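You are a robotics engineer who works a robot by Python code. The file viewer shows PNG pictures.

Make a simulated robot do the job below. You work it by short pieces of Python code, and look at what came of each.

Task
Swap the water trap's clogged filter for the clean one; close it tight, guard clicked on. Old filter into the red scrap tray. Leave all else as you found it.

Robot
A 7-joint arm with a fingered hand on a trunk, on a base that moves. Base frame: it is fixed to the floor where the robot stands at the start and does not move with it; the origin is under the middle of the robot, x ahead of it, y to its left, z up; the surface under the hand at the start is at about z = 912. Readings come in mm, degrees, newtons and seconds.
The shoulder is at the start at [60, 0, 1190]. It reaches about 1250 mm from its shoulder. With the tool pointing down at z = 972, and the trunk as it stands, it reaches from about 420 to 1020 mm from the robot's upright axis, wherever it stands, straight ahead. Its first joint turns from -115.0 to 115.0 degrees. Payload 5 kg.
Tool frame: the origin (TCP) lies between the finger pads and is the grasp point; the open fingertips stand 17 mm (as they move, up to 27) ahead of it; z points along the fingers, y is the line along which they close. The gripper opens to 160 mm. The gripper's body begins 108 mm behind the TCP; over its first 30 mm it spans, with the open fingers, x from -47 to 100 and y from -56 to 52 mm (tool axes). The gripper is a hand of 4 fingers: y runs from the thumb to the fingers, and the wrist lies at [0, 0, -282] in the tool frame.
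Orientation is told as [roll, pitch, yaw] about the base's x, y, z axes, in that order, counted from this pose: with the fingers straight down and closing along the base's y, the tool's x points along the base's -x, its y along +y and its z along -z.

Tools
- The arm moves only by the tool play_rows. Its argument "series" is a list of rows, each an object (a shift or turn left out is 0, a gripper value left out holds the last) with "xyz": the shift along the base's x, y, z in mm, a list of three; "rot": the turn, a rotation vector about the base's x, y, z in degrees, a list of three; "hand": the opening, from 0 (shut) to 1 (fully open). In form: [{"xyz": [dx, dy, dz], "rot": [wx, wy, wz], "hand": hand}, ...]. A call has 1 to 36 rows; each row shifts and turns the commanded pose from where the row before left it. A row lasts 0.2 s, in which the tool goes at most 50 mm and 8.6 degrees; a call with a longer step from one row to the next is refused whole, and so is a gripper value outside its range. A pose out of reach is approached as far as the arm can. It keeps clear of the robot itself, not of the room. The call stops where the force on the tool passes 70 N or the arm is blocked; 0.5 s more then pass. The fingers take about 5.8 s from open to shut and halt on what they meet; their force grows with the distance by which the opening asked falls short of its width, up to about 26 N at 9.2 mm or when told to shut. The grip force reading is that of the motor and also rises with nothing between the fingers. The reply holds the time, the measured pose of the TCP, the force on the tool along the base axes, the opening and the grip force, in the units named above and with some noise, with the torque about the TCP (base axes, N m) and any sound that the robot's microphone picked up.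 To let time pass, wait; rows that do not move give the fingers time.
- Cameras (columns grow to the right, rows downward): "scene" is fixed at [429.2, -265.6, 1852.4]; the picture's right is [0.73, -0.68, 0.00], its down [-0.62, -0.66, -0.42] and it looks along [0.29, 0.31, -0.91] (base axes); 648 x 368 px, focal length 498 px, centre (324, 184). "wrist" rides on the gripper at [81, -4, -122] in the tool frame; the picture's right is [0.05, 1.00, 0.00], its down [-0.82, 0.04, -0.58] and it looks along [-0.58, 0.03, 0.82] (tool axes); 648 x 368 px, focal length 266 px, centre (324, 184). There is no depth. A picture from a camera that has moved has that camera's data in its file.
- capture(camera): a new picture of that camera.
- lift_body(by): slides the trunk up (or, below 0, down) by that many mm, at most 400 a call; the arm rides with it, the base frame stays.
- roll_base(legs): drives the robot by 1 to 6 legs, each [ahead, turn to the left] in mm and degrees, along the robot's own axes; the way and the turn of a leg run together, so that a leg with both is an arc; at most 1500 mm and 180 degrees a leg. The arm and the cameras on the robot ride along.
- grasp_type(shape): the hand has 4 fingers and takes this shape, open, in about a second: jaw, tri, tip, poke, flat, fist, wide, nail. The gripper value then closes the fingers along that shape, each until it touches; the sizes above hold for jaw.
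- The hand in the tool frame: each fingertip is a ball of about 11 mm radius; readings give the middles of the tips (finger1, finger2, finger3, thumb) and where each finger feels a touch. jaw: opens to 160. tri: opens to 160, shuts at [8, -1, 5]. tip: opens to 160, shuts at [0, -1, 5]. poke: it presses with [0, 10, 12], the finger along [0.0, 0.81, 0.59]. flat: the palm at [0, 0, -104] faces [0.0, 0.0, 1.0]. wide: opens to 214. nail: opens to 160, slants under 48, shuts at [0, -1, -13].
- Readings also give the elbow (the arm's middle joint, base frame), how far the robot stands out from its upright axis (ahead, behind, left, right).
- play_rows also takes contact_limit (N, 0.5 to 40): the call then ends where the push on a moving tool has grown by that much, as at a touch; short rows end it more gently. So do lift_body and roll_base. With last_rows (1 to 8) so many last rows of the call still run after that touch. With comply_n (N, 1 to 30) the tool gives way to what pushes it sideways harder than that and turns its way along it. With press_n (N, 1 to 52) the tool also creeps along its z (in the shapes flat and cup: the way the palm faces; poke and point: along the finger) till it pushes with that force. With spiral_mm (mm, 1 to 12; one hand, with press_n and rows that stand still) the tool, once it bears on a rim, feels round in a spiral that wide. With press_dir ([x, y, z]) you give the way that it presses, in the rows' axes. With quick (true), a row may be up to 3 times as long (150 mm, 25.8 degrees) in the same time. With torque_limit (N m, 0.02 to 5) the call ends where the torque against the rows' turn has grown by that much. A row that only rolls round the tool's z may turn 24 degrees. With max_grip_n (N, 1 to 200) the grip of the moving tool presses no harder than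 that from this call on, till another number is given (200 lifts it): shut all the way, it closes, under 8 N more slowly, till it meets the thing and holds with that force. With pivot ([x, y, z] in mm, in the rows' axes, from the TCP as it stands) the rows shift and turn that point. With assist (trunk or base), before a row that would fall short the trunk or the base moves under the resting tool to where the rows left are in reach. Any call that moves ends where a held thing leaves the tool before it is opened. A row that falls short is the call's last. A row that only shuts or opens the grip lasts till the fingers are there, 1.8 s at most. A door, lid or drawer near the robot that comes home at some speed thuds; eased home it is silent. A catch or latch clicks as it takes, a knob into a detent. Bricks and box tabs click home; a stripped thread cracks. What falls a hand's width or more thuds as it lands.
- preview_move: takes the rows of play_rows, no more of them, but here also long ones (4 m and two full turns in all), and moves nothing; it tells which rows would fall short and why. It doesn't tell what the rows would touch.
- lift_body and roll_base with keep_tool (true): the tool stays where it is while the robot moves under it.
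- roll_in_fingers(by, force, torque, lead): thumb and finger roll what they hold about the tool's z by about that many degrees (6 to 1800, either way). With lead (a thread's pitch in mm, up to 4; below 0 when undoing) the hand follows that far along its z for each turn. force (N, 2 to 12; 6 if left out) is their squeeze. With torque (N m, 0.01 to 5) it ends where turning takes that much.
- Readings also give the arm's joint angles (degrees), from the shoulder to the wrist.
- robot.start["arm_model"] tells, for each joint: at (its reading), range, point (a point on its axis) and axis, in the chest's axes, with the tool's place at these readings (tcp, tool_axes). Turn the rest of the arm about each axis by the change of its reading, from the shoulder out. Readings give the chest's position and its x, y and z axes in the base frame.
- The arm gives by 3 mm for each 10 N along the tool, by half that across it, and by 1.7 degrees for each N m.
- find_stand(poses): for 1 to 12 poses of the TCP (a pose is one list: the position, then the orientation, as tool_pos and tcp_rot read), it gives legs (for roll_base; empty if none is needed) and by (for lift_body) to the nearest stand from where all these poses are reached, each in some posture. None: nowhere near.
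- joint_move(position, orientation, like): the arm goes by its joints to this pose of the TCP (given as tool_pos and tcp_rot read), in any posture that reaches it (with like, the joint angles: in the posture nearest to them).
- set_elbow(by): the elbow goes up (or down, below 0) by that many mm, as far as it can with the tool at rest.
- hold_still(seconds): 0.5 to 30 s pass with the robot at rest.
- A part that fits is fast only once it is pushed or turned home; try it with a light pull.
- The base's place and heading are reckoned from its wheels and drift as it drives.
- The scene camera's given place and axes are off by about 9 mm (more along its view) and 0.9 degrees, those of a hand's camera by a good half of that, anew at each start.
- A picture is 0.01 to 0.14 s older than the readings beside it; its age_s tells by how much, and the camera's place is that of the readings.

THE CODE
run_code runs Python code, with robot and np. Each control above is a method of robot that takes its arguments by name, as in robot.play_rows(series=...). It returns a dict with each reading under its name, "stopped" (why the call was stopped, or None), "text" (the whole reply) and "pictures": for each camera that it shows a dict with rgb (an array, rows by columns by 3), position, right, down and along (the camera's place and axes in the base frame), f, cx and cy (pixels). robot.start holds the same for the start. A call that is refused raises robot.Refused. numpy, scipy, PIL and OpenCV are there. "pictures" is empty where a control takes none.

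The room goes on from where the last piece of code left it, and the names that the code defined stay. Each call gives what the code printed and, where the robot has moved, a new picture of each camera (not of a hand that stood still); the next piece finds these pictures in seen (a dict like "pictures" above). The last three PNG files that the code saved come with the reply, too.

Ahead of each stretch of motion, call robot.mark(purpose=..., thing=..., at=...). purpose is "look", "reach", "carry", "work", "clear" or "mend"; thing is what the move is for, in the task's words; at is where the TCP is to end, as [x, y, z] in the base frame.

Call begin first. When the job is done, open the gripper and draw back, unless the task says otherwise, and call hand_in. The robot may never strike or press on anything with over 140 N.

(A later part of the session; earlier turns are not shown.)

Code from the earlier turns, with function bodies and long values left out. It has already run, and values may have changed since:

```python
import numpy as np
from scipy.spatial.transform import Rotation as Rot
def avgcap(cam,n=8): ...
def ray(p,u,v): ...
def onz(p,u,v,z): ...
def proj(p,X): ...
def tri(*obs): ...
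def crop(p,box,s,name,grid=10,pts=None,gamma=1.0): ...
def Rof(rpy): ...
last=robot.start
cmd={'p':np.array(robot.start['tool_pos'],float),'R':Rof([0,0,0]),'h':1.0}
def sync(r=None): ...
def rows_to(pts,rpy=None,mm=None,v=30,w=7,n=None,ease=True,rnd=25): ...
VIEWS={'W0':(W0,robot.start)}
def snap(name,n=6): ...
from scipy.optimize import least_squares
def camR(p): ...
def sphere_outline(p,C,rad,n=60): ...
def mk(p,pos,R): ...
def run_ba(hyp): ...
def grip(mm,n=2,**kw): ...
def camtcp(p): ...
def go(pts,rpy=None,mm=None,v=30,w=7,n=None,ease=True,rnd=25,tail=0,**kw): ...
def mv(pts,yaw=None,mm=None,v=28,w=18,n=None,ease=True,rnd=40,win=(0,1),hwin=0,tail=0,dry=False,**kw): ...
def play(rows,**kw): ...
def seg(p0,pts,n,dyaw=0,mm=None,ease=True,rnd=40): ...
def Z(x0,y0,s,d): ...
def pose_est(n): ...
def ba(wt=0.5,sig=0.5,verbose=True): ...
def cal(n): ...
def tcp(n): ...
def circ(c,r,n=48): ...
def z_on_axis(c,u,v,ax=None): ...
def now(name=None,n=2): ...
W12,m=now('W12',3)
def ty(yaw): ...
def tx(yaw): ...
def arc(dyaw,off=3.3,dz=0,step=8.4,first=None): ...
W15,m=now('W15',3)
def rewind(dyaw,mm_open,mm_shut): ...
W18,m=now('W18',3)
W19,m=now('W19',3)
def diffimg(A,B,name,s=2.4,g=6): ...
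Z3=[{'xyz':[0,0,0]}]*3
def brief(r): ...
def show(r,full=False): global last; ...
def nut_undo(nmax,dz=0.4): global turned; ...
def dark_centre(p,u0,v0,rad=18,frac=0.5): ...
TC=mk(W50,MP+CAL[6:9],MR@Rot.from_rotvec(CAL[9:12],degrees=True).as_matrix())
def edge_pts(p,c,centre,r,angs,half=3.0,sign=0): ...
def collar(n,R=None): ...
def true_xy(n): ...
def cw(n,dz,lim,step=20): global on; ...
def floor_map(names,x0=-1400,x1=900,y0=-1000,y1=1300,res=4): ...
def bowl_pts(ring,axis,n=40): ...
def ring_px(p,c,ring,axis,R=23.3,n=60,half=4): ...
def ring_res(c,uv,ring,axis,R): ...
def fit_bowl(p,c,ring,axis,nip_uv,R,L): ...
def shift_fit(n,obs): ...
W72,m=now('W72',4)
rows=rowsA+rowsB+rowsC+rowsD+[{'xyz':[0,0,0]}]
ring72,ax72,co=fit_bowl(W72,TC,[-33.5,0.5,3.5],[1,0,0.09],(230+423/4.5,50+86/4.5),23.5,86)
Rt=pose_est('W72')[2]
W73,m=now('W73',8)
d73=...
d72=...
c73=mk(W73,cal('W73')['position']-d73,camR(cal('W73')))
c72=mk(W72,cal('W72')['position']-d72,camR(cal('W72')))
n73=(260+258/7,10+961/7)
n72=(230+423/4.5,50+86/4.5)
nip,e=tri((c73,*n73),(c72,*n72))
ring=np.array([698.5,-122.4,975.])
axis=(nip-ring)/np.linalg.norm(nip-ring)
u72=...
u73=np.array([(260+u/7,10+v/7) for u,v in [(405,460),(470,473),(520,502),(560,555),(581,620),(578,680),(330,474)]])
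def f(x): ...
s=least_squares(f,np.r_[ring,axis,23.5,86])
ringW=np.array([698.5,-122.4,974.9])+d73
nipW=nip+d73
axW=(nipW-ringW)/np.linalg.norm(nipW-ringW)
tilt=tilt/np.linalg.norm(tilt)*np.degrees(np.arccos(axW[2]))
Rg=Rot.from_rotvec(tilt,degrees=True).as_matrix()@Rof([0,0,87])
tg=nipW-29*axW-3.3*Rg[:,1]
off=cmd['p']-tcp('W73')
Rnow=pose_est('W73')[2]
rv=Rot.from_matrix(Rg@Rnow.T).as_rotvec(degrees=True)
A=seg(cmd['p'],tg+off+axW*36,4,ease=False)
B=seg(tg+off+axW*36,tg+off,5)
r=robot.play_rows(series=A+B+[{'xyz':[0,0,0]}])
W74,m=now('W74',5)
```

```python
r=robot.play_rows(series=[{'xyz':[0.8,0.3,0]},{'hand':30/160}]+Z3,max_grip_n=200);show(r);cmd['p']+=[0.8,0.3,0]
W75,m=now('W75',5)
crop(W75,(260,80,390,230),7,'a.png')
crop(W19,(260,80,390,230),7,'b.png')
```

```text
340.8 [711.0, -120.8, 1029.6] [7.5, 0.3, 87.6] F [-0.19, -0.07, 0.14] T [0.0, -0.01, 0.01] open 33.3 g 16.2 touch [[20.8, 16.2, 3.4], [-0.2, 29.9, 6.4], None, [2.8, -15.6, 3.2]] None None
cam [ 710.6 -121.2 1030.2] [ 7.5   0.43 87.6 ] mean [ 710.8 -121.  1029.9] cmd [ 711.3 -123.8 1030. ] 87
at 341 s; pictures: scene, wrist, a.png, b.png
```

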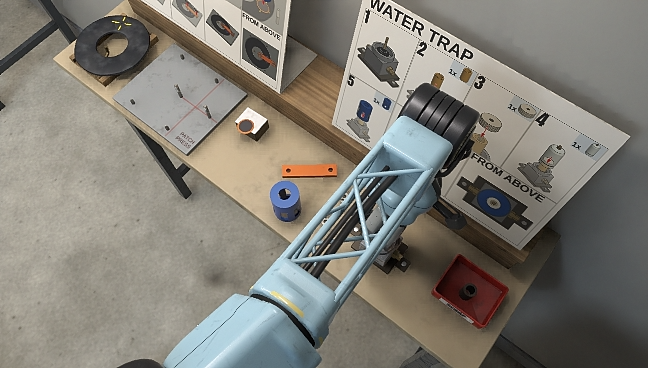

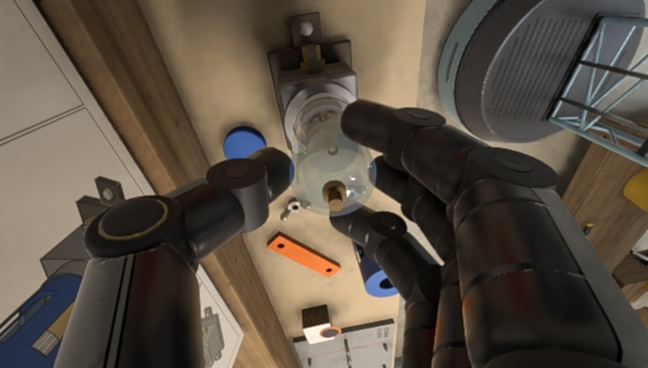

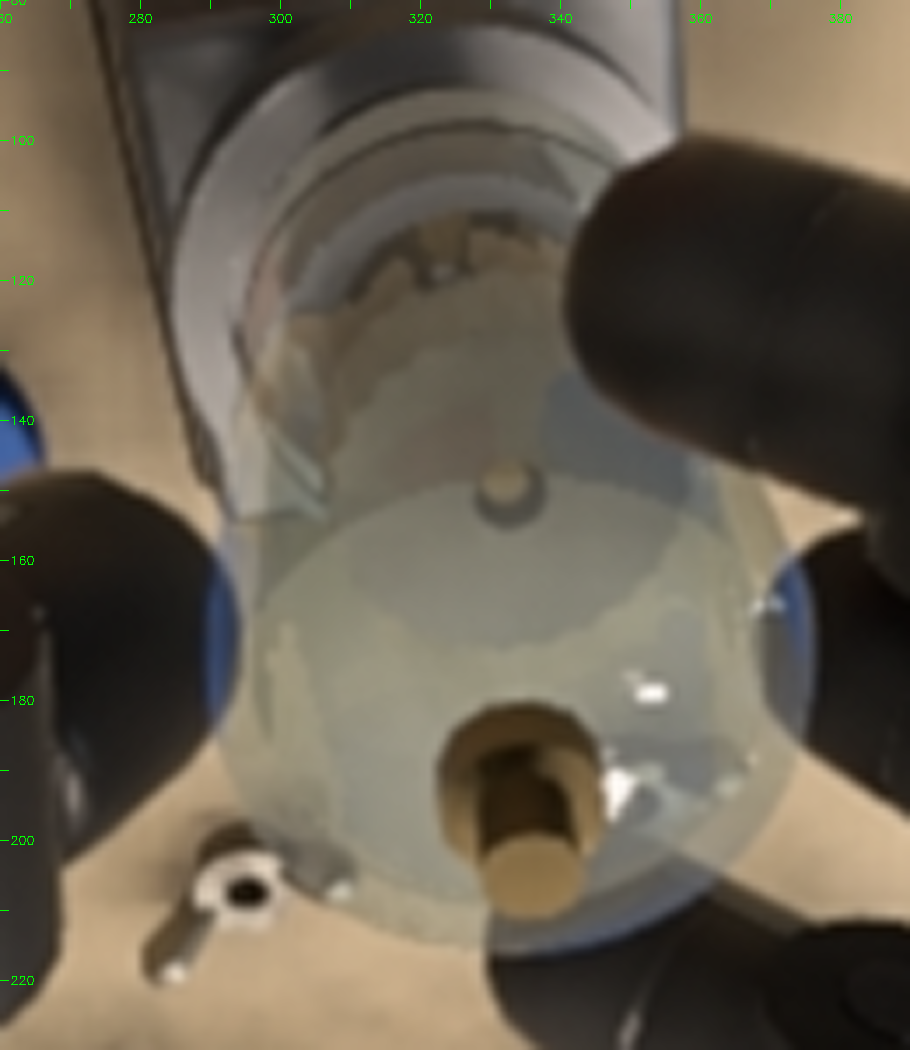

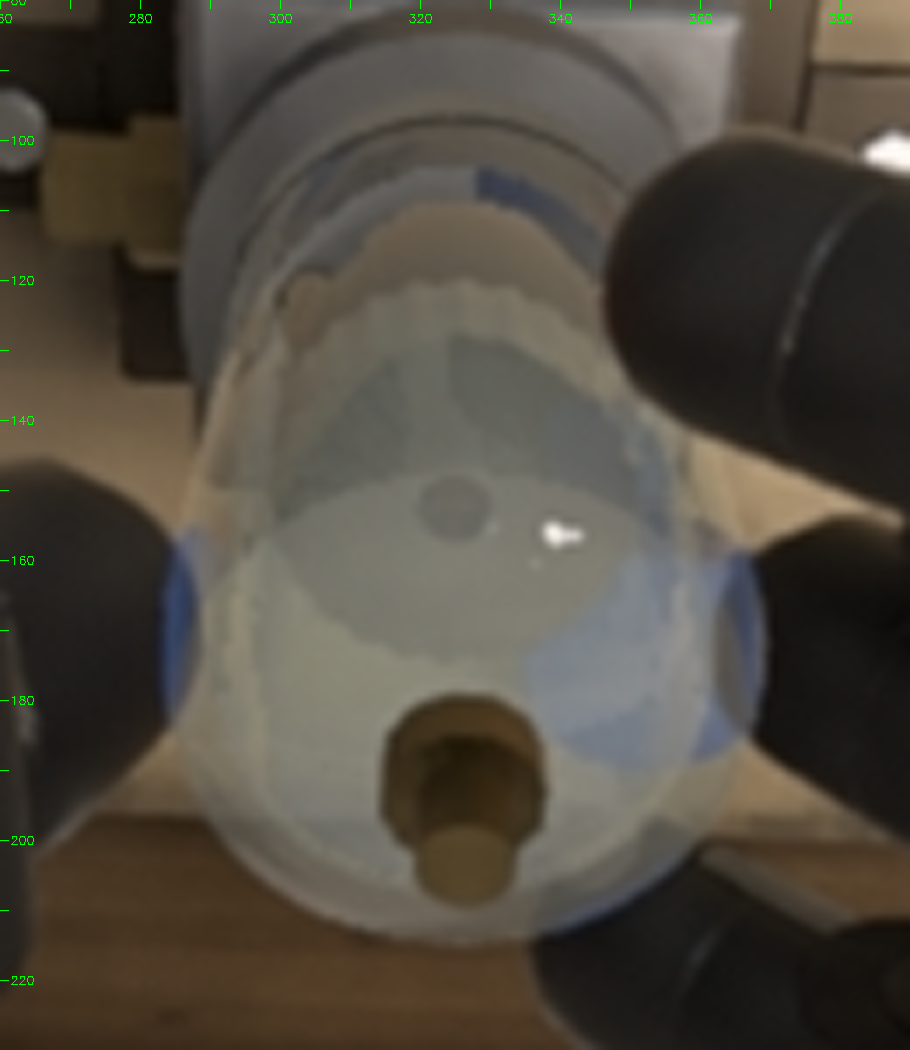

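```python
def inhand(p,nip_uv,y0,zn=-28.6):
    nipT=onz(TC,*nip_uv,zn);ring=np.array([0,y0,zn+84.4])
    for it in range(3):
        ax=(nipT-ring)/np.linalg.norm(nipT-ring)
        uv=ring_px(p,TC,ring,ax,23.4,n=120,half=3 if it==0 else 1.5);uv=uv[(uv[:,1]<116)&(uv[:,0]<344)]
        s=least_squares(lambda x:ring_res(TC,uv,np.r_[x,ring[2]],ax,23.4),ring[:2],loss='cauchy',f_scale=0.3);ring[:2]=s.x
    return nipT,ring,(nipT-ring)/np.linalg.norm(nipT-ring)
print('ref',[x.round(3) for x in inhand(W19,(260+467/7,80+866/7),3.3)])
print('ref',[x.round(3) for x in inhand(W18,(220+525/5,60+727/5),3.3,-29.5)])
nT,rT,aT=inhand(W75,(336.1,205.1),4.5);print(nT,rT,aT)
Rt=pose_est('W75')[2];aW=Rt@aT;rW=tcp('W75')+Rt@rT;print(aW,rW)
```

```text
ref [array([  1.476,   4.165, -28.6  ]), array([-0.369,  3.699, 55.8  ]), array([ 0.022,  0.006, -1.   ])]
ref [array([  1.186,   3.399, -29.5  ]), array([-0.965,  3.321, 54.9  ]), array([ 0.025,  0.001, -1.   ])]
[  0.92409746   8.5025446  -28.6       ] [-0.7714491  5.4919459 55.8      ] [ 0.0200726   0.03564075 -0.99916306]
[ 0.09452505 -0.0166454   0.99538332] [ 698.09496324 -120.10186726  975.29073337]
at 341 s; pictures: none, as the robot has not moved
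```

```python
bn=np.array([1.476-0.35,4.165-3.67,0]);br=np.array([-0.369-0.35,3.699-3.67,0])
def state(n,nip_uv,nut_uv,y0):
    nT,rT,_=inhand(VIEWS[n][0],nip_uv,y0);nT=nT-bn;rT=rT-br;aT=(nT-rT)/np.linalg.norm(nT-rT)
    Rt=pose_est(n)[2];aW=Rt@aT;rW=tcp(n)+Rt@rT;nut=onz(cal(n),*nut_uv,1007.5)
    print(n,'nipT',nT.round(2),'ringT',rT.round(2),'axisW',aW.round(3),'ringW',rW.round(2),'nut',nut.round(2),'mouth-nut',((rW-12*aW)-nut).round(2))
    return rT,aT,aW,rW,nut,Rt
state('W19',(260+467/7,80+866/7),(260+454/7,80+508/7),3.3)
rT,aT,aW,rW,nut,Rt=state('W75',(336.1,205.1),(260+511/7,80+493/7),5)
rv=np.cross(aW,[0,0,1]);rv=rv/np.linalg.norm(rv)*np.degrees(np.arccos(aW[2]));Rn=Rot.from_rotvec(rv,degrees=True).as_matrix()@Rt
goal=np.array([nut[0],nut[1],rW[2]+5]);dp=(goal-Rn@rT)-tcp('W75');print(rv,dp)
robot.mark(purpose='mend',thing='bowl',at=[702,-122,1029])
rows=[{'xyz':[float(a) for a in dp/5],'rot':[float(a) for a in rv/5]}]*5+Z3
r=robot.play_rows(series=rows);show(r);cmd['p']+=dp
W76,m=now('W76',6)
crop(W76,(260,70,390,230),7,'a.png')
```

```text
W19 nipT [  0.35   3.67 -28.6 ] ringT [ 0.35  3.67 55.8 ] axisW [ 0.001 -0.     1.   ] ringW [ 698.66 -122.44  974.  ] nut [ 699.22 -122.47 1007.5 ] mouth-nut [ -0.57   0.03 -45.5 ]
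W75 nipT [ -0.2    8.01 -28.6 ] ringT [-0.05  5.46 55.8 ] axisW [0.101 0.005 0.995] ringW [ 698.09 -120.82  975.29] nut [ 699.19 -121.53 1007.5 ] mouth-nut [ -2.31   0.65 -44.15]
[ 0.28441492 -5.79280055  0.        ] [-4.47933682 -0.98085921  6.0019601 ]
342.5 [704.6, -123.6, 1036.4] [2.1, -0.3, 87.6] F [0.21, 0.18, 0.01] T [0.0, 0.0, 0.03] open 33.7 g 11.2 touch [None, [0.0, 26.8, 7.1], None, [1.9, -19.5, 3.6]] None None
cam [ 705.8 -122.5 1037.7] [ 2.04 -0.22 87.6 ] mean [ 705.2 -123.  1037.1] cmd [ 706.8 -124.8 1036. ] 87
at 343 s; pictures: scene, wrist, a.png
```

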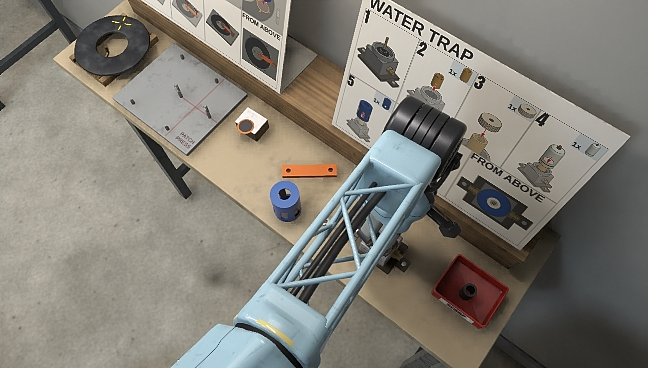

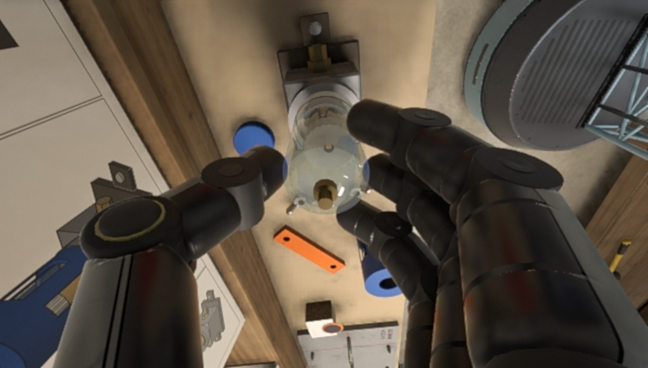

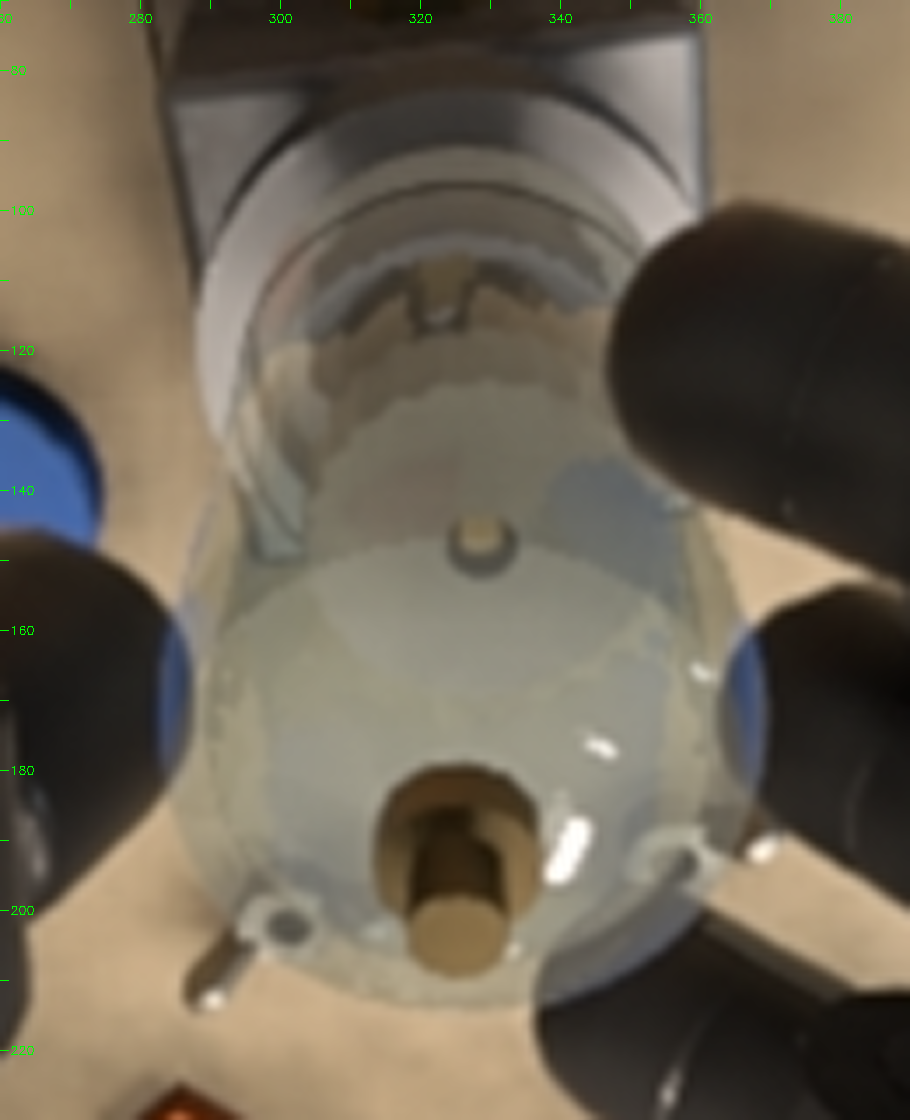

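```python
rT,aT,aW,rW,nut,Rt=state('W76',(260+458/7,70+937/7),(260+482/7,70+545/7),4.5)
rv=np.cross(aW,[0,0,1]);rv=rv/np.linalg.norm(rv)*np.degrees(np.arccos(aW[2]));Rn=Rot.from_rotvec(rv,degrees=True).as_matrix()@Rt
axis_xy=nut[:2]+0.5*tx(87)[:2]
goal=np.array([*axis_xy,rW[2]-1]);dp=(goal-Rn@rT)-tcp('W76');print(rv,dp)
rows=[{'xyz':[float(a) for a in dp/3],'rot':[float(a) for a in rv/3]}]*3+Z3[:2]
r=robot.play_rows(series=rows);show(r);cmd['p']+=dp
W77,m=now('W77',6)
crop(W77,(260,70,390,230),7,'a.png')
```

```text
W76 nipT [  0.23   3.09 -28.6 ] ringT [ 0.81  4.51 55.8 ] axisW [0.052 0.001 0.999] ringW [ 698.69 -123.38  981.44] nut [ 697.99 -121.91 1007.5 ] mouth-nut [  0.07  -1.48 -38.04]
[ 0.05094972 -3.0071359   0.        ] [-3.64962918  0.9158241  -0.73463065]
343.6 [702.7, -123.0, 1035.0] [-1.0, -0.5, 87.5] F [0.04, 0.46, -0.29] T [-0.03, 0.03, 0.03] open 33.9 g 10.5 touch [None, [0.1, 26.1, 8.2], None, [1.7, -20.2, 4.2]] None None
cam [ 703.2 -121.1 1036.7] [-1.08 -0.5  87.61] mean [ 703.  -122.  1035.8] cmd [ 703.2 -123.9 1035.3] 87
at 344 s; pictures: scene, wrist, a.png
```

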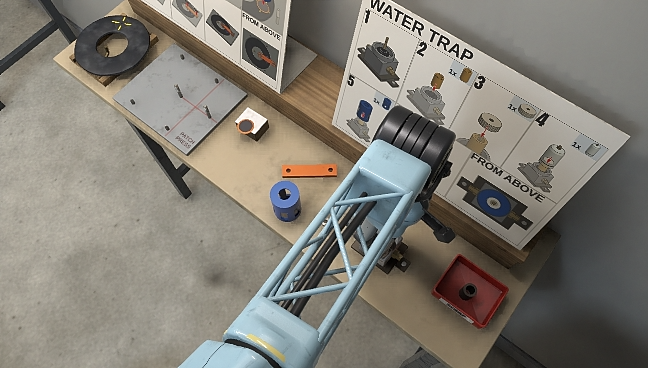

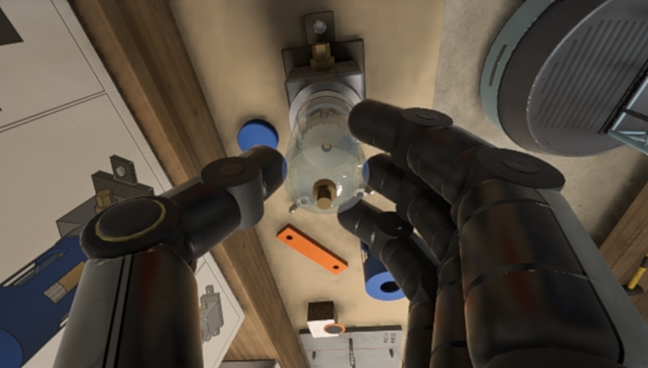

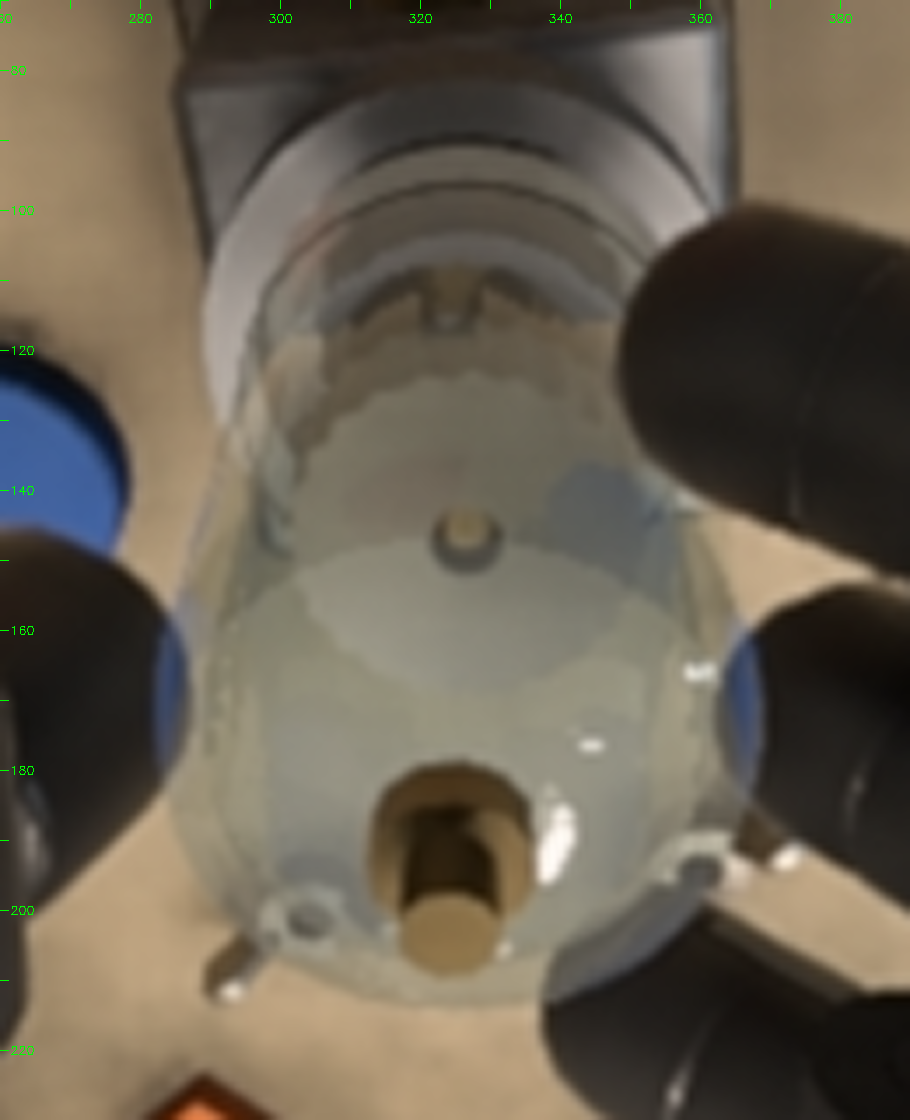

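```python
rT,aT,aW,rW,nut,Rt=state('W77',(260+450/7,70+934/7),(260+466/7,70+540/7),4.5)
e=nut[:2]+0.5*tx(87)[:2]-(rW-12*aW)[:2];print(e)
assert np.linalg.norm(e)<1.6
r=mv(cmd['p']+[0.8*e[0],0.8*e[1],-12],n=12,ease=False,contact_limit=4)
W78,m=now('W78',6)
crop(W78,(260,70,390,230),7,'a.png')
```

```text
W77 nipT [  0.45   2.56 -28.6 ] ringT [ 0.91  4.85 55.8 ] axisW [ 0.008 -0.004  1.   ] ringW [ 699.14 -122.31  979.96] nut [ 698.84 -122.12 1007.5 ] mouth-nut [  0.2   -0.15 -39.54]
[-0.22253352 -0.35033078]
346.8 [702.9, -121.5, 1025.6] [-1.0, -0.5, 87.5] F [-0.3, 0.3, 1.4] T [0.01, 0.0, -0.03] open 33.9 g 10.9 touch [None, [-0.5, 27.0, 7.7], None, [2.6, -20.6, 3.5]] None stopped in row 12: the force on the tool changed by as much as was asked; the commanded pose now lies on the row's line, as far along as the tool got
cam [ 702.4 -121.1 1026.6] [-1.11 -0.61 87.61] mean [ 702.6 -121.3 1026.1] cmd [ 703.  -124.1 1025.7] 87
at 347 s; pictures: scene, wrist, a.png
```

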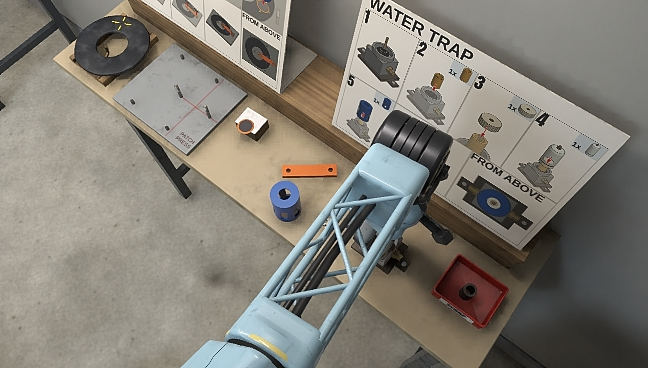

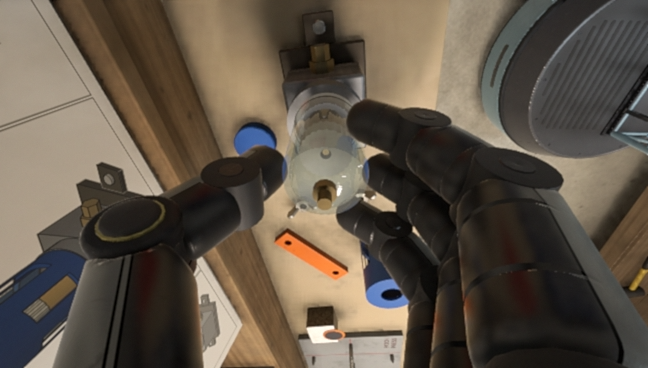

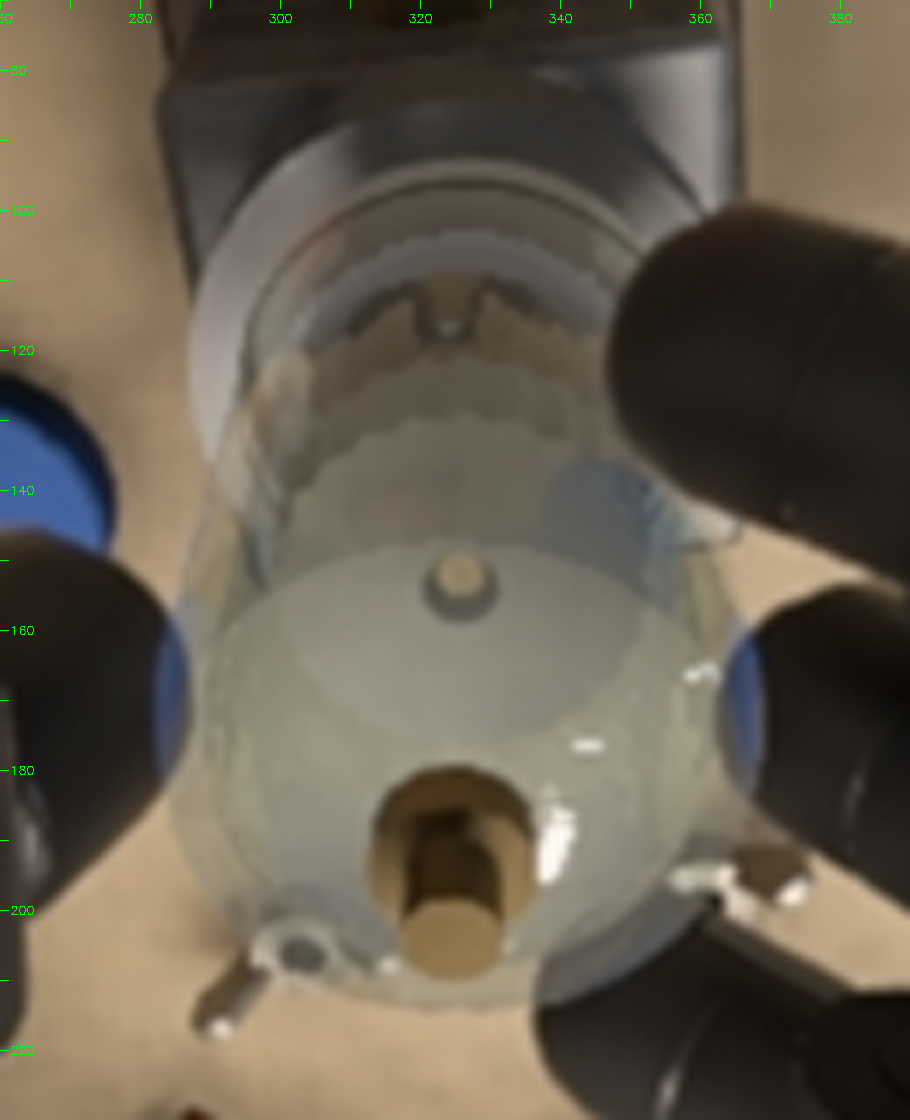

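```python
robot.mark(purpose='work',thing='bowl',at=[698.7,-122.4,1019])
bon=0
def bowl_cw(deg,dz,lim,step=8.4,tail=3,pre=None,off=3.4):
    global bon
    y0=cmd['yaw'];p0=cmd['p'].copy()
    rows=arc(-deg,off=off,dz=dz,step=step,first=pre)
    r=play(rows+[{'xyz':[0,0,0]}]*tail,torque_limit=lim)
    if r['stopped']:
        y=r['tcp_rot'][2]
        while y>y0+3: y-=360
        cmd['yaw']=y;cmd['p']=p0-off*(ty(y)-ty(y0))+[0,0,dz*(y0-y)/deg]+(0 if pre is None else np.array(pre))
    bon+=y0-cmd['yaw'];print('turned',bon);return r
r=bowl_cw(170,-1.4,0.25,pre=[0,0,-0.8])
W79,m=now('W79',4)
crop(W79,(260,70,390,230),6,'a.png')
```

```text
351.6 [695.7, -122.5, 1024.2] [-1.2, -0.5, -83.0] F [-0.08, -1.43, 3.66] T [0.03, 0.05, 0.04] open 34.0 g 11.0 touch [None, [0.6, 26.9, 6.3], None, [1.7, -19.9, 3.5]] None None
turned 170.0
cam [ 695.3 -122.9 1026.4] [ -1.19  -0.45 -82.82] mean [ 695.5 -122.7 1025.3] cmd [ 696.3 -124.3 1023.5] -83.0
at 352 s; pictures: scene, wrist, a.png
```

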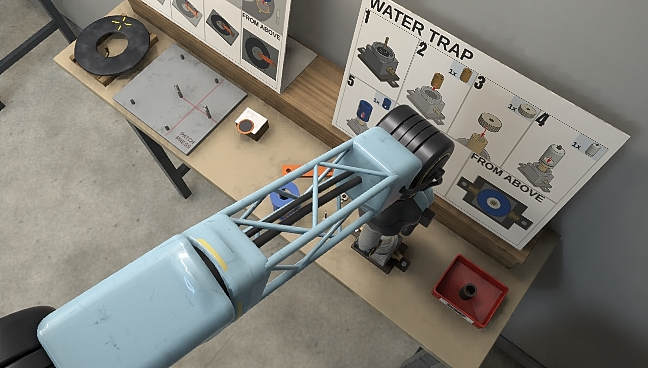

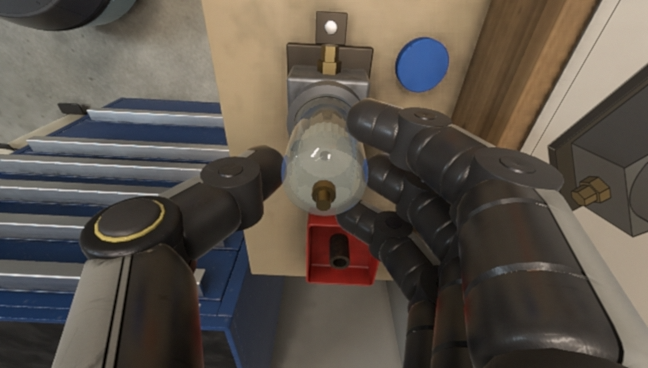

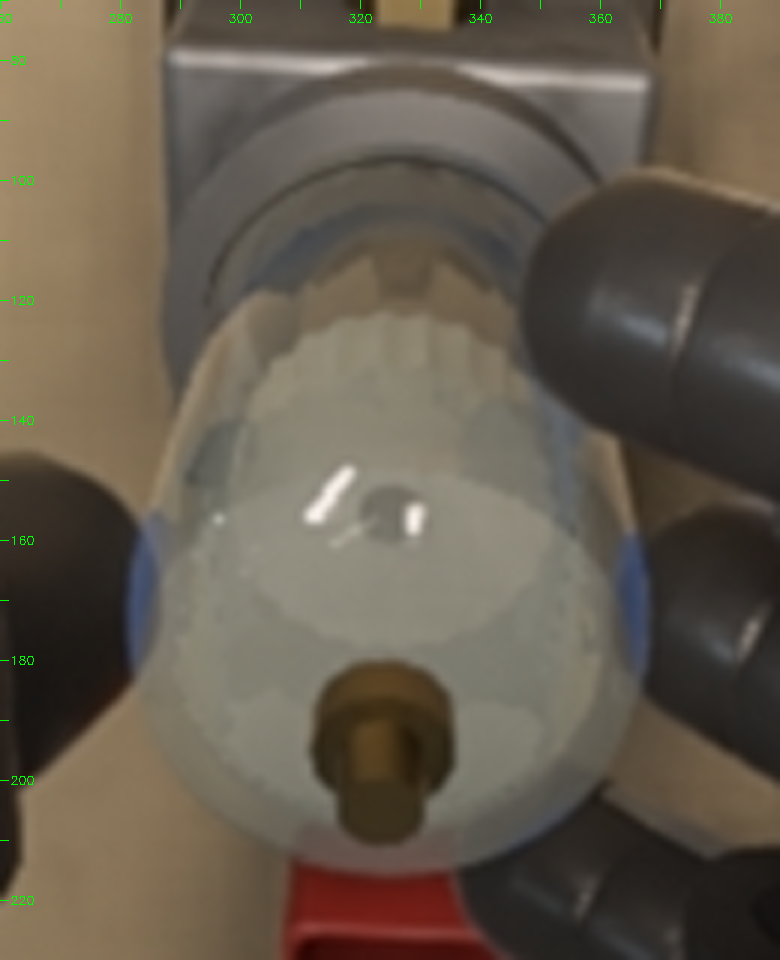

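```python
r=bowl_cw(180,-1.0,0.25)
W80,m=now('W80',4)
crop(W80,(260,70,390,230),6,'a.png')
assert not r['stopped']
fix=Rot.from_matrix(Rof([0,0,r['tcp_rot'][2]])@Rof(r['tcp_rot']).T).as_rotvec(degrees=True)
play([{'hand':60/160}])
W81,m=now('W81',4)
crop(W81,(260,70,390,230),6,'b.png')
crop(W15,(260,70,390,230),6,'c.png')
```

```text
356.7 [701.5, -122.1, 1023.5] [-1.2, -0.5, 97.5] F [0.09, -1.25, 2.38] T [-0.03, 0.01, 0.03] open 33.9 g 11.0 touch [None, [-0.3, 27.0, 7.3], None, [2.5, -18.9, 4.5]] None None
turned 350.0
cam [ 700.7 -120.9 1024.4] [-1.29 -0.4  97.43] mean [ 701.1 -121.5 1024. ] cmd [ 703.  -123.5 1022.5] -263.0
358.4 [702.0, -120.4, 1022.5] [-1.2, -0.5, 97.5] F [-0.01, -0.06, 0.65] T [0.0, 0.01, 0.0] open 59.7 g 0.1 touch None None None
cam [ 702.3 -119.  1023.7] [-1.14 -0.5  97.53] mean [ 702.2 -119.7 1023.1] cmd [ 703.  -123.5 1022.5] -263.0
at 358 s; pictures: scene, wrist, a.png, b.png, c.png
```

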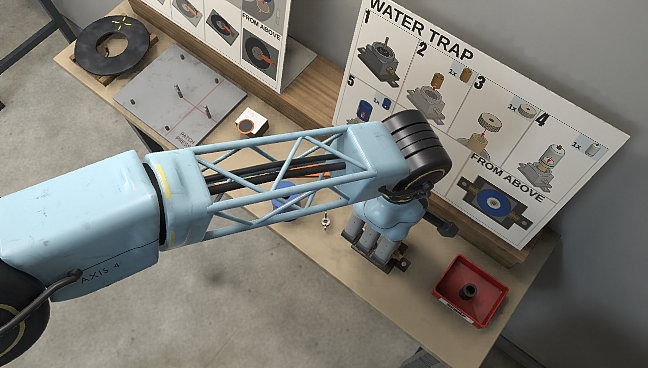

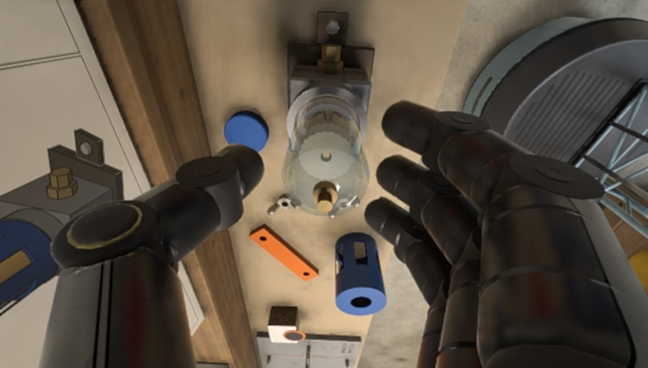

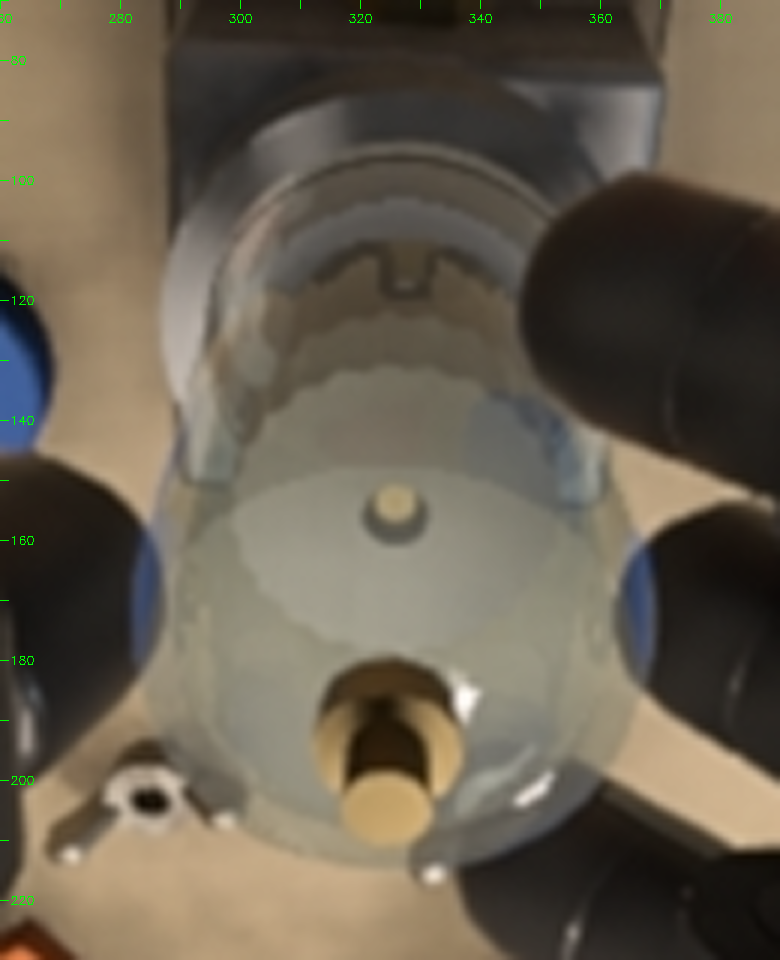

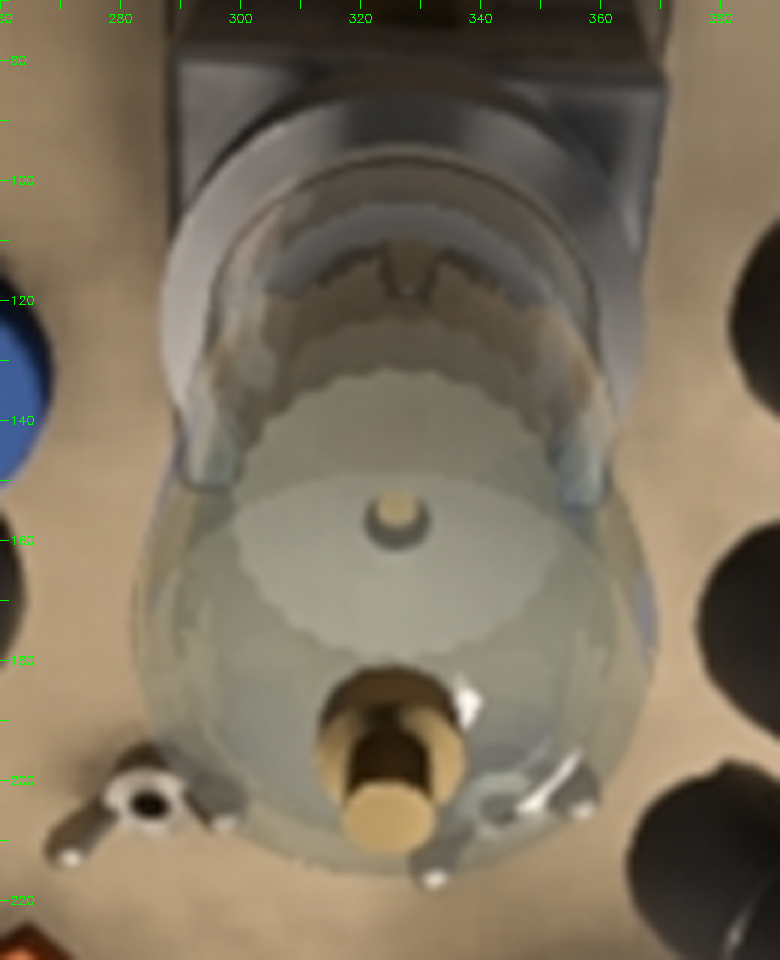

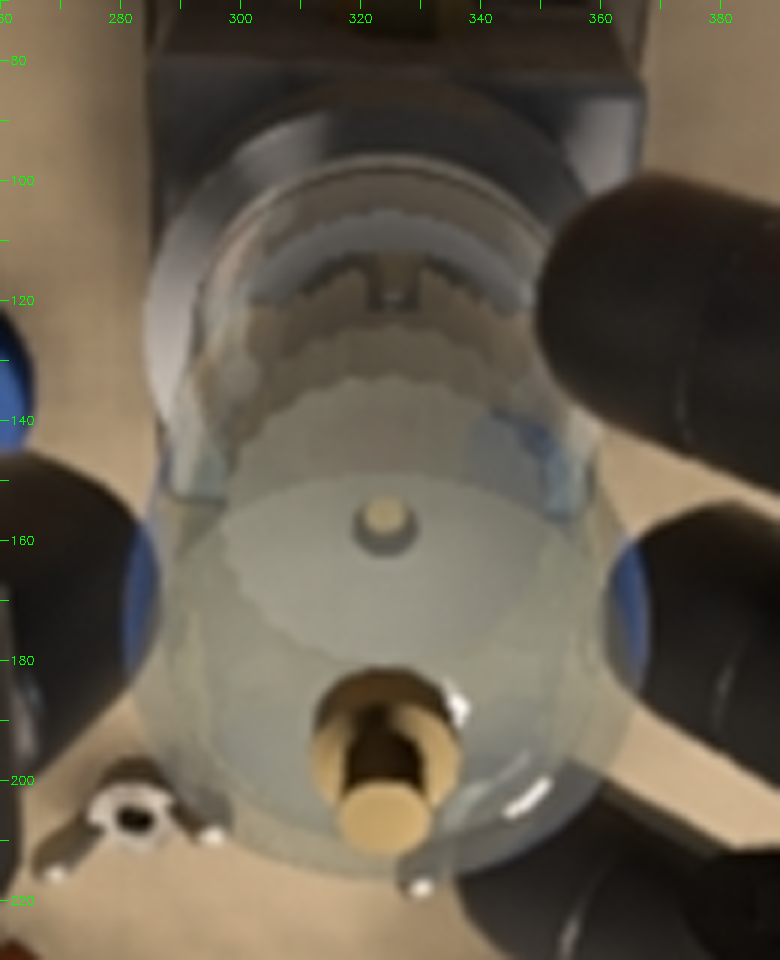

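```python
def bowl_rewind(deg,fixrot=None,shut=30):
    y0=cmd['yaw'];n=int(np.ceil(deg/23));dp=-3.4*(ty(y0+deg)-ty(y0))
    rows=[{'hand':60/160}] if cmd['h']<0.3 else []
    if fixrot is not None: rows+=[{'rot':[float(fixrot[0]),float(fixrot[1]),0],'xyz':[0,-0.5,0]}]
    rows+=[{'rot':[0,0,deg/n]}]*n+[{'xyz':[float(a) for a in dp]},{'hand':shut/160}]+Z3[:2]
    return play(rows)
bowl_rewind(350,fix)
r=bowl_cw(175,-1.4,0.3,tail=0)
if not r['stopped']: r=bowl_cw(175,-1.3,0.3)
W82,m=now('W82',4)
crop(W82,(260,70,390,230),6,'a.png');crop(W12,(260,70,390,230),6,'b.png')
```

```text
364.6 [703.9, -121.1, 1022.4] [0.3, 0.4, 87.5] F [4.0, -0.21, 0.18] T [0.01, 0.07, 0.0] open 33.9 g 14.8 touch [None, [0.7, 26.9, 6.9], None, [-1.0, -18.6, 3.3]] None None
369.2 [693.7, -123.4, 1022.8] [0.4, 0.3, -87.7] F [-1.4, -2.4, 3.1] T [0.01, 0.03, 0.03] open 34.2 g 11.1 touch [None, [1.4, 26.3, 6.7], None, [-0.7, -19.2, 4.5]] None None
turned 525.0
374.1 [701.5, -121.4, 1020.6] [0.2, 0.2, 97.5] F [2.16, 0.28, 4.29] T [-0.02, 0.01, 0.15] open 33.6 g 10.1 touch [None, [1.0, 25.8, 7.6], None, [-0.8, -19.4, 3.7]] None None
turned 700.0
cam [ 702.  -120.8 1021.1] [ 0.04  0.19 97.46] mean [ 701.8 -121.1 1020.8] cmd [ 703.  -124.  1019.8] -263.0
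at 374 s; pictures: scene, wrist, a.png, b.png
```

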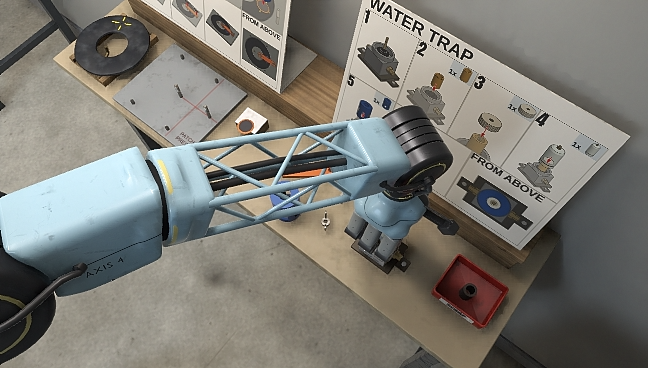

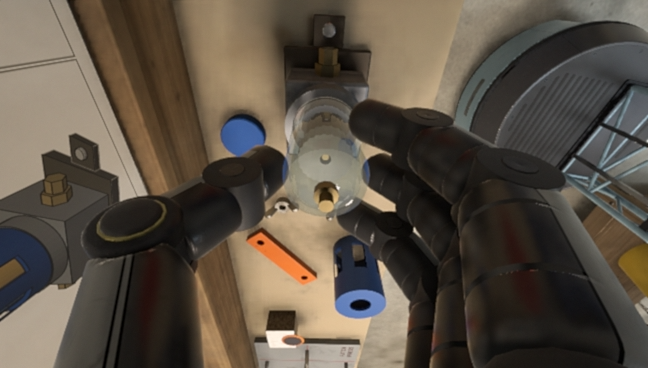

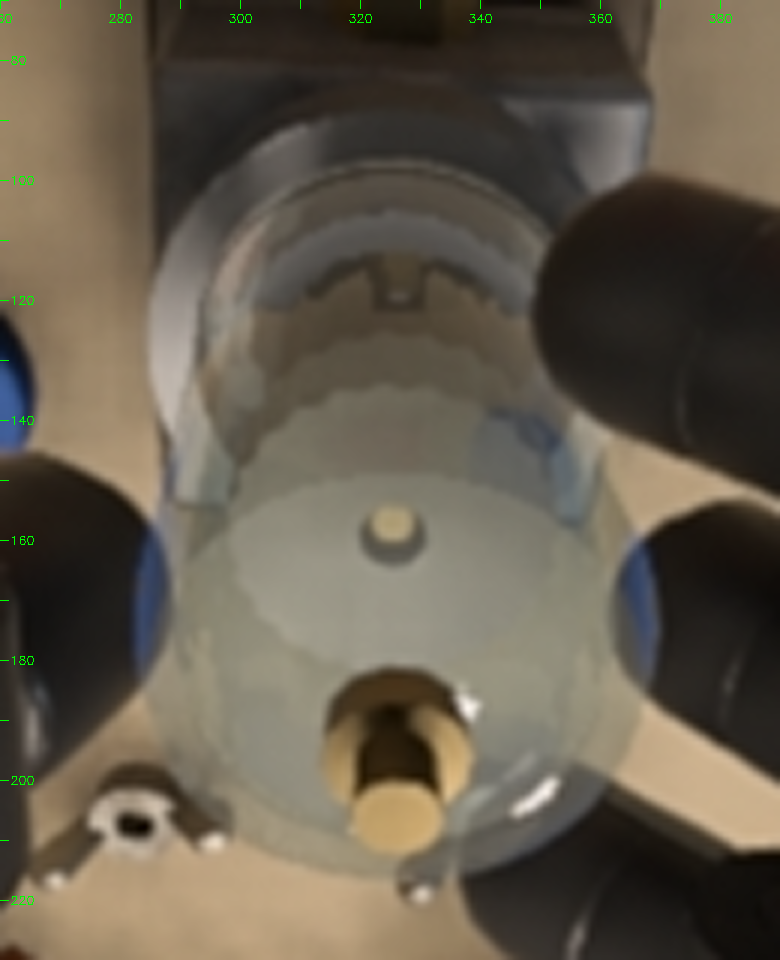

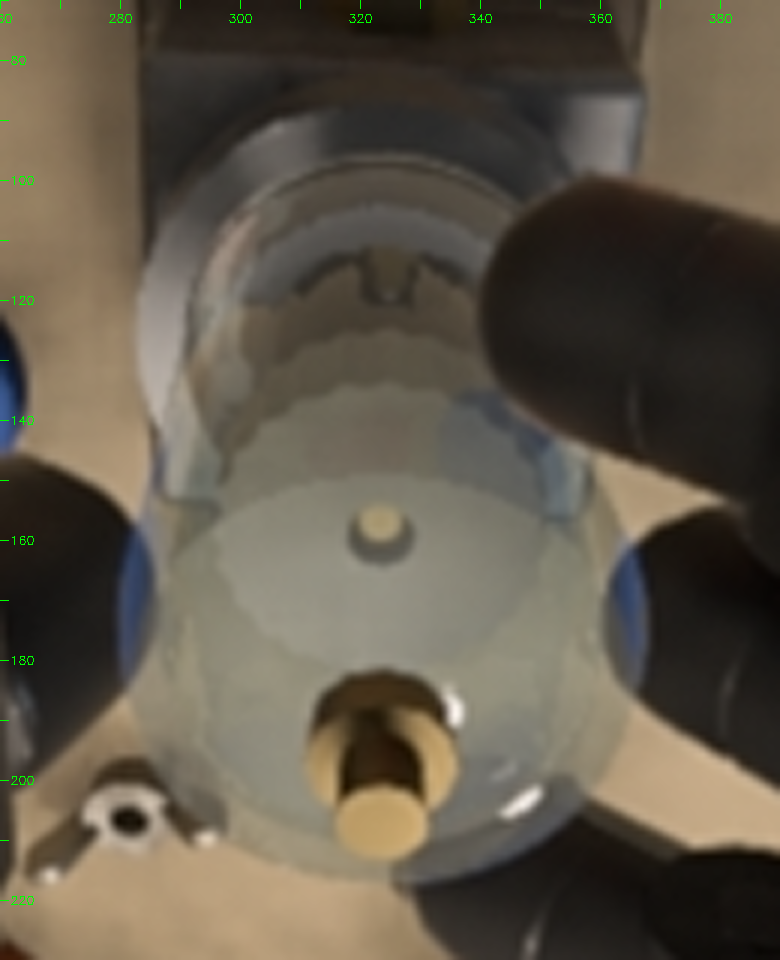

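```python
print(last['joint angles'],last["joints allow a turn about the tool's z of"])
play([{'hand':26/160,'xyz':[0,0,0.8]}])
for i in range(3):
    r=bowl_cw(10,0,0.3,step=3.4,tail=0)
    if r['stopped'] or r['torque'][2]>0.36: break
print(r['text'])
```

```text
[-3.2, 53.3, -22.6, 64.5, 19.5, 65.7, 153.6] [30.0, -360.0]
374.8 [703.1, -121.0, 1021.3] [0.2, 0.2, 97.5] F [3.4, 0.4, 2.9] T [0.02, 0.06, 0.07] open 31.4 g 17.5 touch [None, [0.6, 27.2, 6.6], None, [-1.2, -17.4, 3.8]] None None
375.8 [703.0, -121.5, 1021.2] [-0.1, 0.3, 87.8] F [3.7, -1.2, 2.6] T [-0.04, 0.0, 0.21] open 32.3 g 17.3 touch [None, [1.1, 26.3, 7.2], None, [-1.4, -17.2, 4.9]] None None
turned 710.0
376.7 [703.3, -123.6, 1020.6] [0.0, 0.4, 78.0] F [2.7, 0.5, 3.5] T [0.01, 0.0, 0.31] open 31.8 g 16.8 touch [None, [0.1, 27.2, 6.9], None, [-0.3, -17.8, 4.0]] None None
turned 720.0
377.8 [702.8, -123.8, 1020.5] [0.0, 0.0, 67.9] F [2.7, 1.0, 2.5] T [0.0, 0.01, 0.32] open 31.3 g 15.4 touch [None, [0.2, 25.6, 6.9], None, [0.1, -18.2, 3.7]] None None
turned 730.0
clock: 377.8
tool_pos: [702.8, -123.8, 1020.5]
tcp_rot: [0.0, 0.0, 67.9]
contact_force: [2.7, 1.0, 2.5]
torque: [0.0, 0.01, 0.32]
opening: 31.3
gripper_force: 15.4
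shape: jaw
fingertips: [[30.1, 19.5, 3.9], [-0.2, 33.9, 6.8], [-30.9, 18.1, 4.0], [0.0, -28.0, 4.0]]
touch: [-, [0.2, 25.6, 6.9], -, [0.1, -18.2, 3.7]]
joint angles: [-13.3, 59.2, -45.6, 64.4, 40.3, 71.3, 172.5]
elbow: [299.7, 72.2, 1416.1]
joints allow a turn about the tool's z of: [0.0, -360.0]
trunk travel left (down, up): [-544.0, 446.0]
robot x, y, heading: [-197.2, -0.6, -0.1]
stands out: [983.0, 310.0, 350.0, 350.0]
chest position: [-200.0, 0.4, 1189.1]
chest axes: [[1.0, 0.0015, 0.0001], [-0.0015, 1.0, 0.0002], [-0.0001, -0.0002, 1.0]]
at 378 s; pictures: scene, wrist
```

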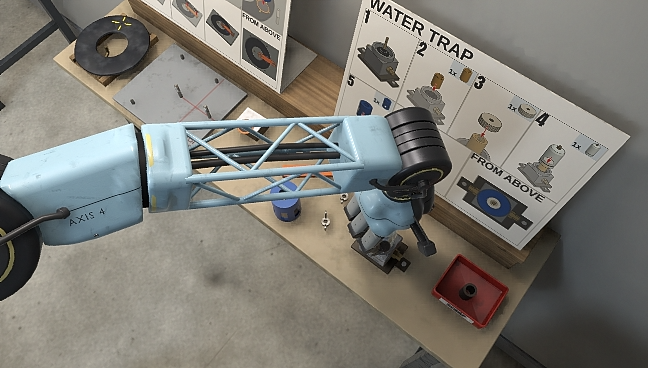

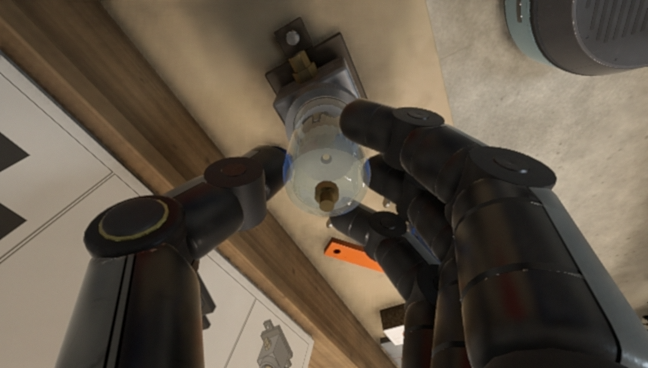

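```python
bowl_rewind(322,shut=24)
for i in range(3):
    r=bowl_cw(7.3,0,0.55,step=2.5,tail=0)
    if r['stopped'] or r['torque'][2]>0.43: break
print(r['text'])
W83,m=now('W83',4)
crop(W83,(260,70,390,230),6,'a.png')
```

```text
384.6 [700.6, -127.2, 1019.9] [0.3, 0.3, 29.7] F [3.84, -3.07, -0.05] T [0.15, 0.06, 0.14] open 31.9 g 24.2 touch [[19.7, 13.2, 3.6], [-0.9, 27.9, 7.4], [-20.6, 14.0, 3.3], [2.4, -17.3, 3.1]] None None
385.7 [700.7, -127.5, 1020.1] [0.4, 0.2, 23.1] F [5.4, -1.0, 0.5] T [0.12, 0.01, 0.39] open 32.2 g 23.0 touch [[22.0, 14.0, 3.4], [1.4, 28.6, 7.1], None, [0.1, -17.7, 3.7]] None None
turned 737.3
386.8 [700.3, -128.5, 1018.2] [0.3, 0.2, 15.8] F [0.9, -4.7, 1.9] T [0.03, 0.07, 0.35] open 30.9 g 20.6 touch [[21.6, 14.5, 3.1], [1.0, 28.3, 7.4], [-21.4, 11.6, 2.5], [-1.1, -17.0, 2.6]] None None
turned 744.5999999999999
387.7 [700.0, -128.0, 1018.3] [0.2, 0.1, 8.6] F [2.0, -3.1, 0.3] T [0.0, 0.04, 0.46] open 30.5 g 19.2 touch [[21.7, 13.5, 4.7], [0.1, 27.3, 6.3], [-20.6, 10.6, 2.5], [0.1, -17.1, 3.5]] None None
turned 751.8999999999999
clock: 387.7
tool_pos: [700.0, -128.0, 1018.3]
tcp_rot: [0.2, 0.1, 8.6]
contact_force: [2.0, -3.1, 0.3]
torque: [0.0, 0.04, 0.46]
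opening: 30.5
gripper_force: 19.2
shape: jaw
fingertips: [[30.3, 15.8, 4.3], [-0.3, 35.3, 7.0], [-30.0, 16.6, 2.4], [0.4, -28.0, 4.2]]
touch: [[21.7, 13.5, 4.7], [0.1, 27.3, 6.3], [-20.6, 10.6, 2.5], [0.1, -17.1, 3.5]]
joint angles: [16.9, 52.3, 15.7, 64.8, -13.4, 64.7, -99.8]
elbow: [265.9, -106.1, 1460.2]
joints allow a turn about the tool's z of: [300.0, -90.0]
trunk travel left (down, up): [-544.0, 446.0]
robot x, y, heading: [-197.1, -0.6, -0.1]
stands out: [953.0, 310.0, 350.0, 350.0]
chest position: [-199.1, 0.1, 1189.5]
chest axes: [[1.0, 0.0018, -0.0002], [-0.0018, 1.0, 0.0002], [0.0002, -0.0002, 1.0]]
cam [ 700.2 -126.7 1020.5] [0.33 0.16 8.59] mean [ 700.1 -127.4 1019.4] cmd [ 700.1 -127.8 1020.6] 7.1
at 388 s; pictures: scene, wrist, a.png
```

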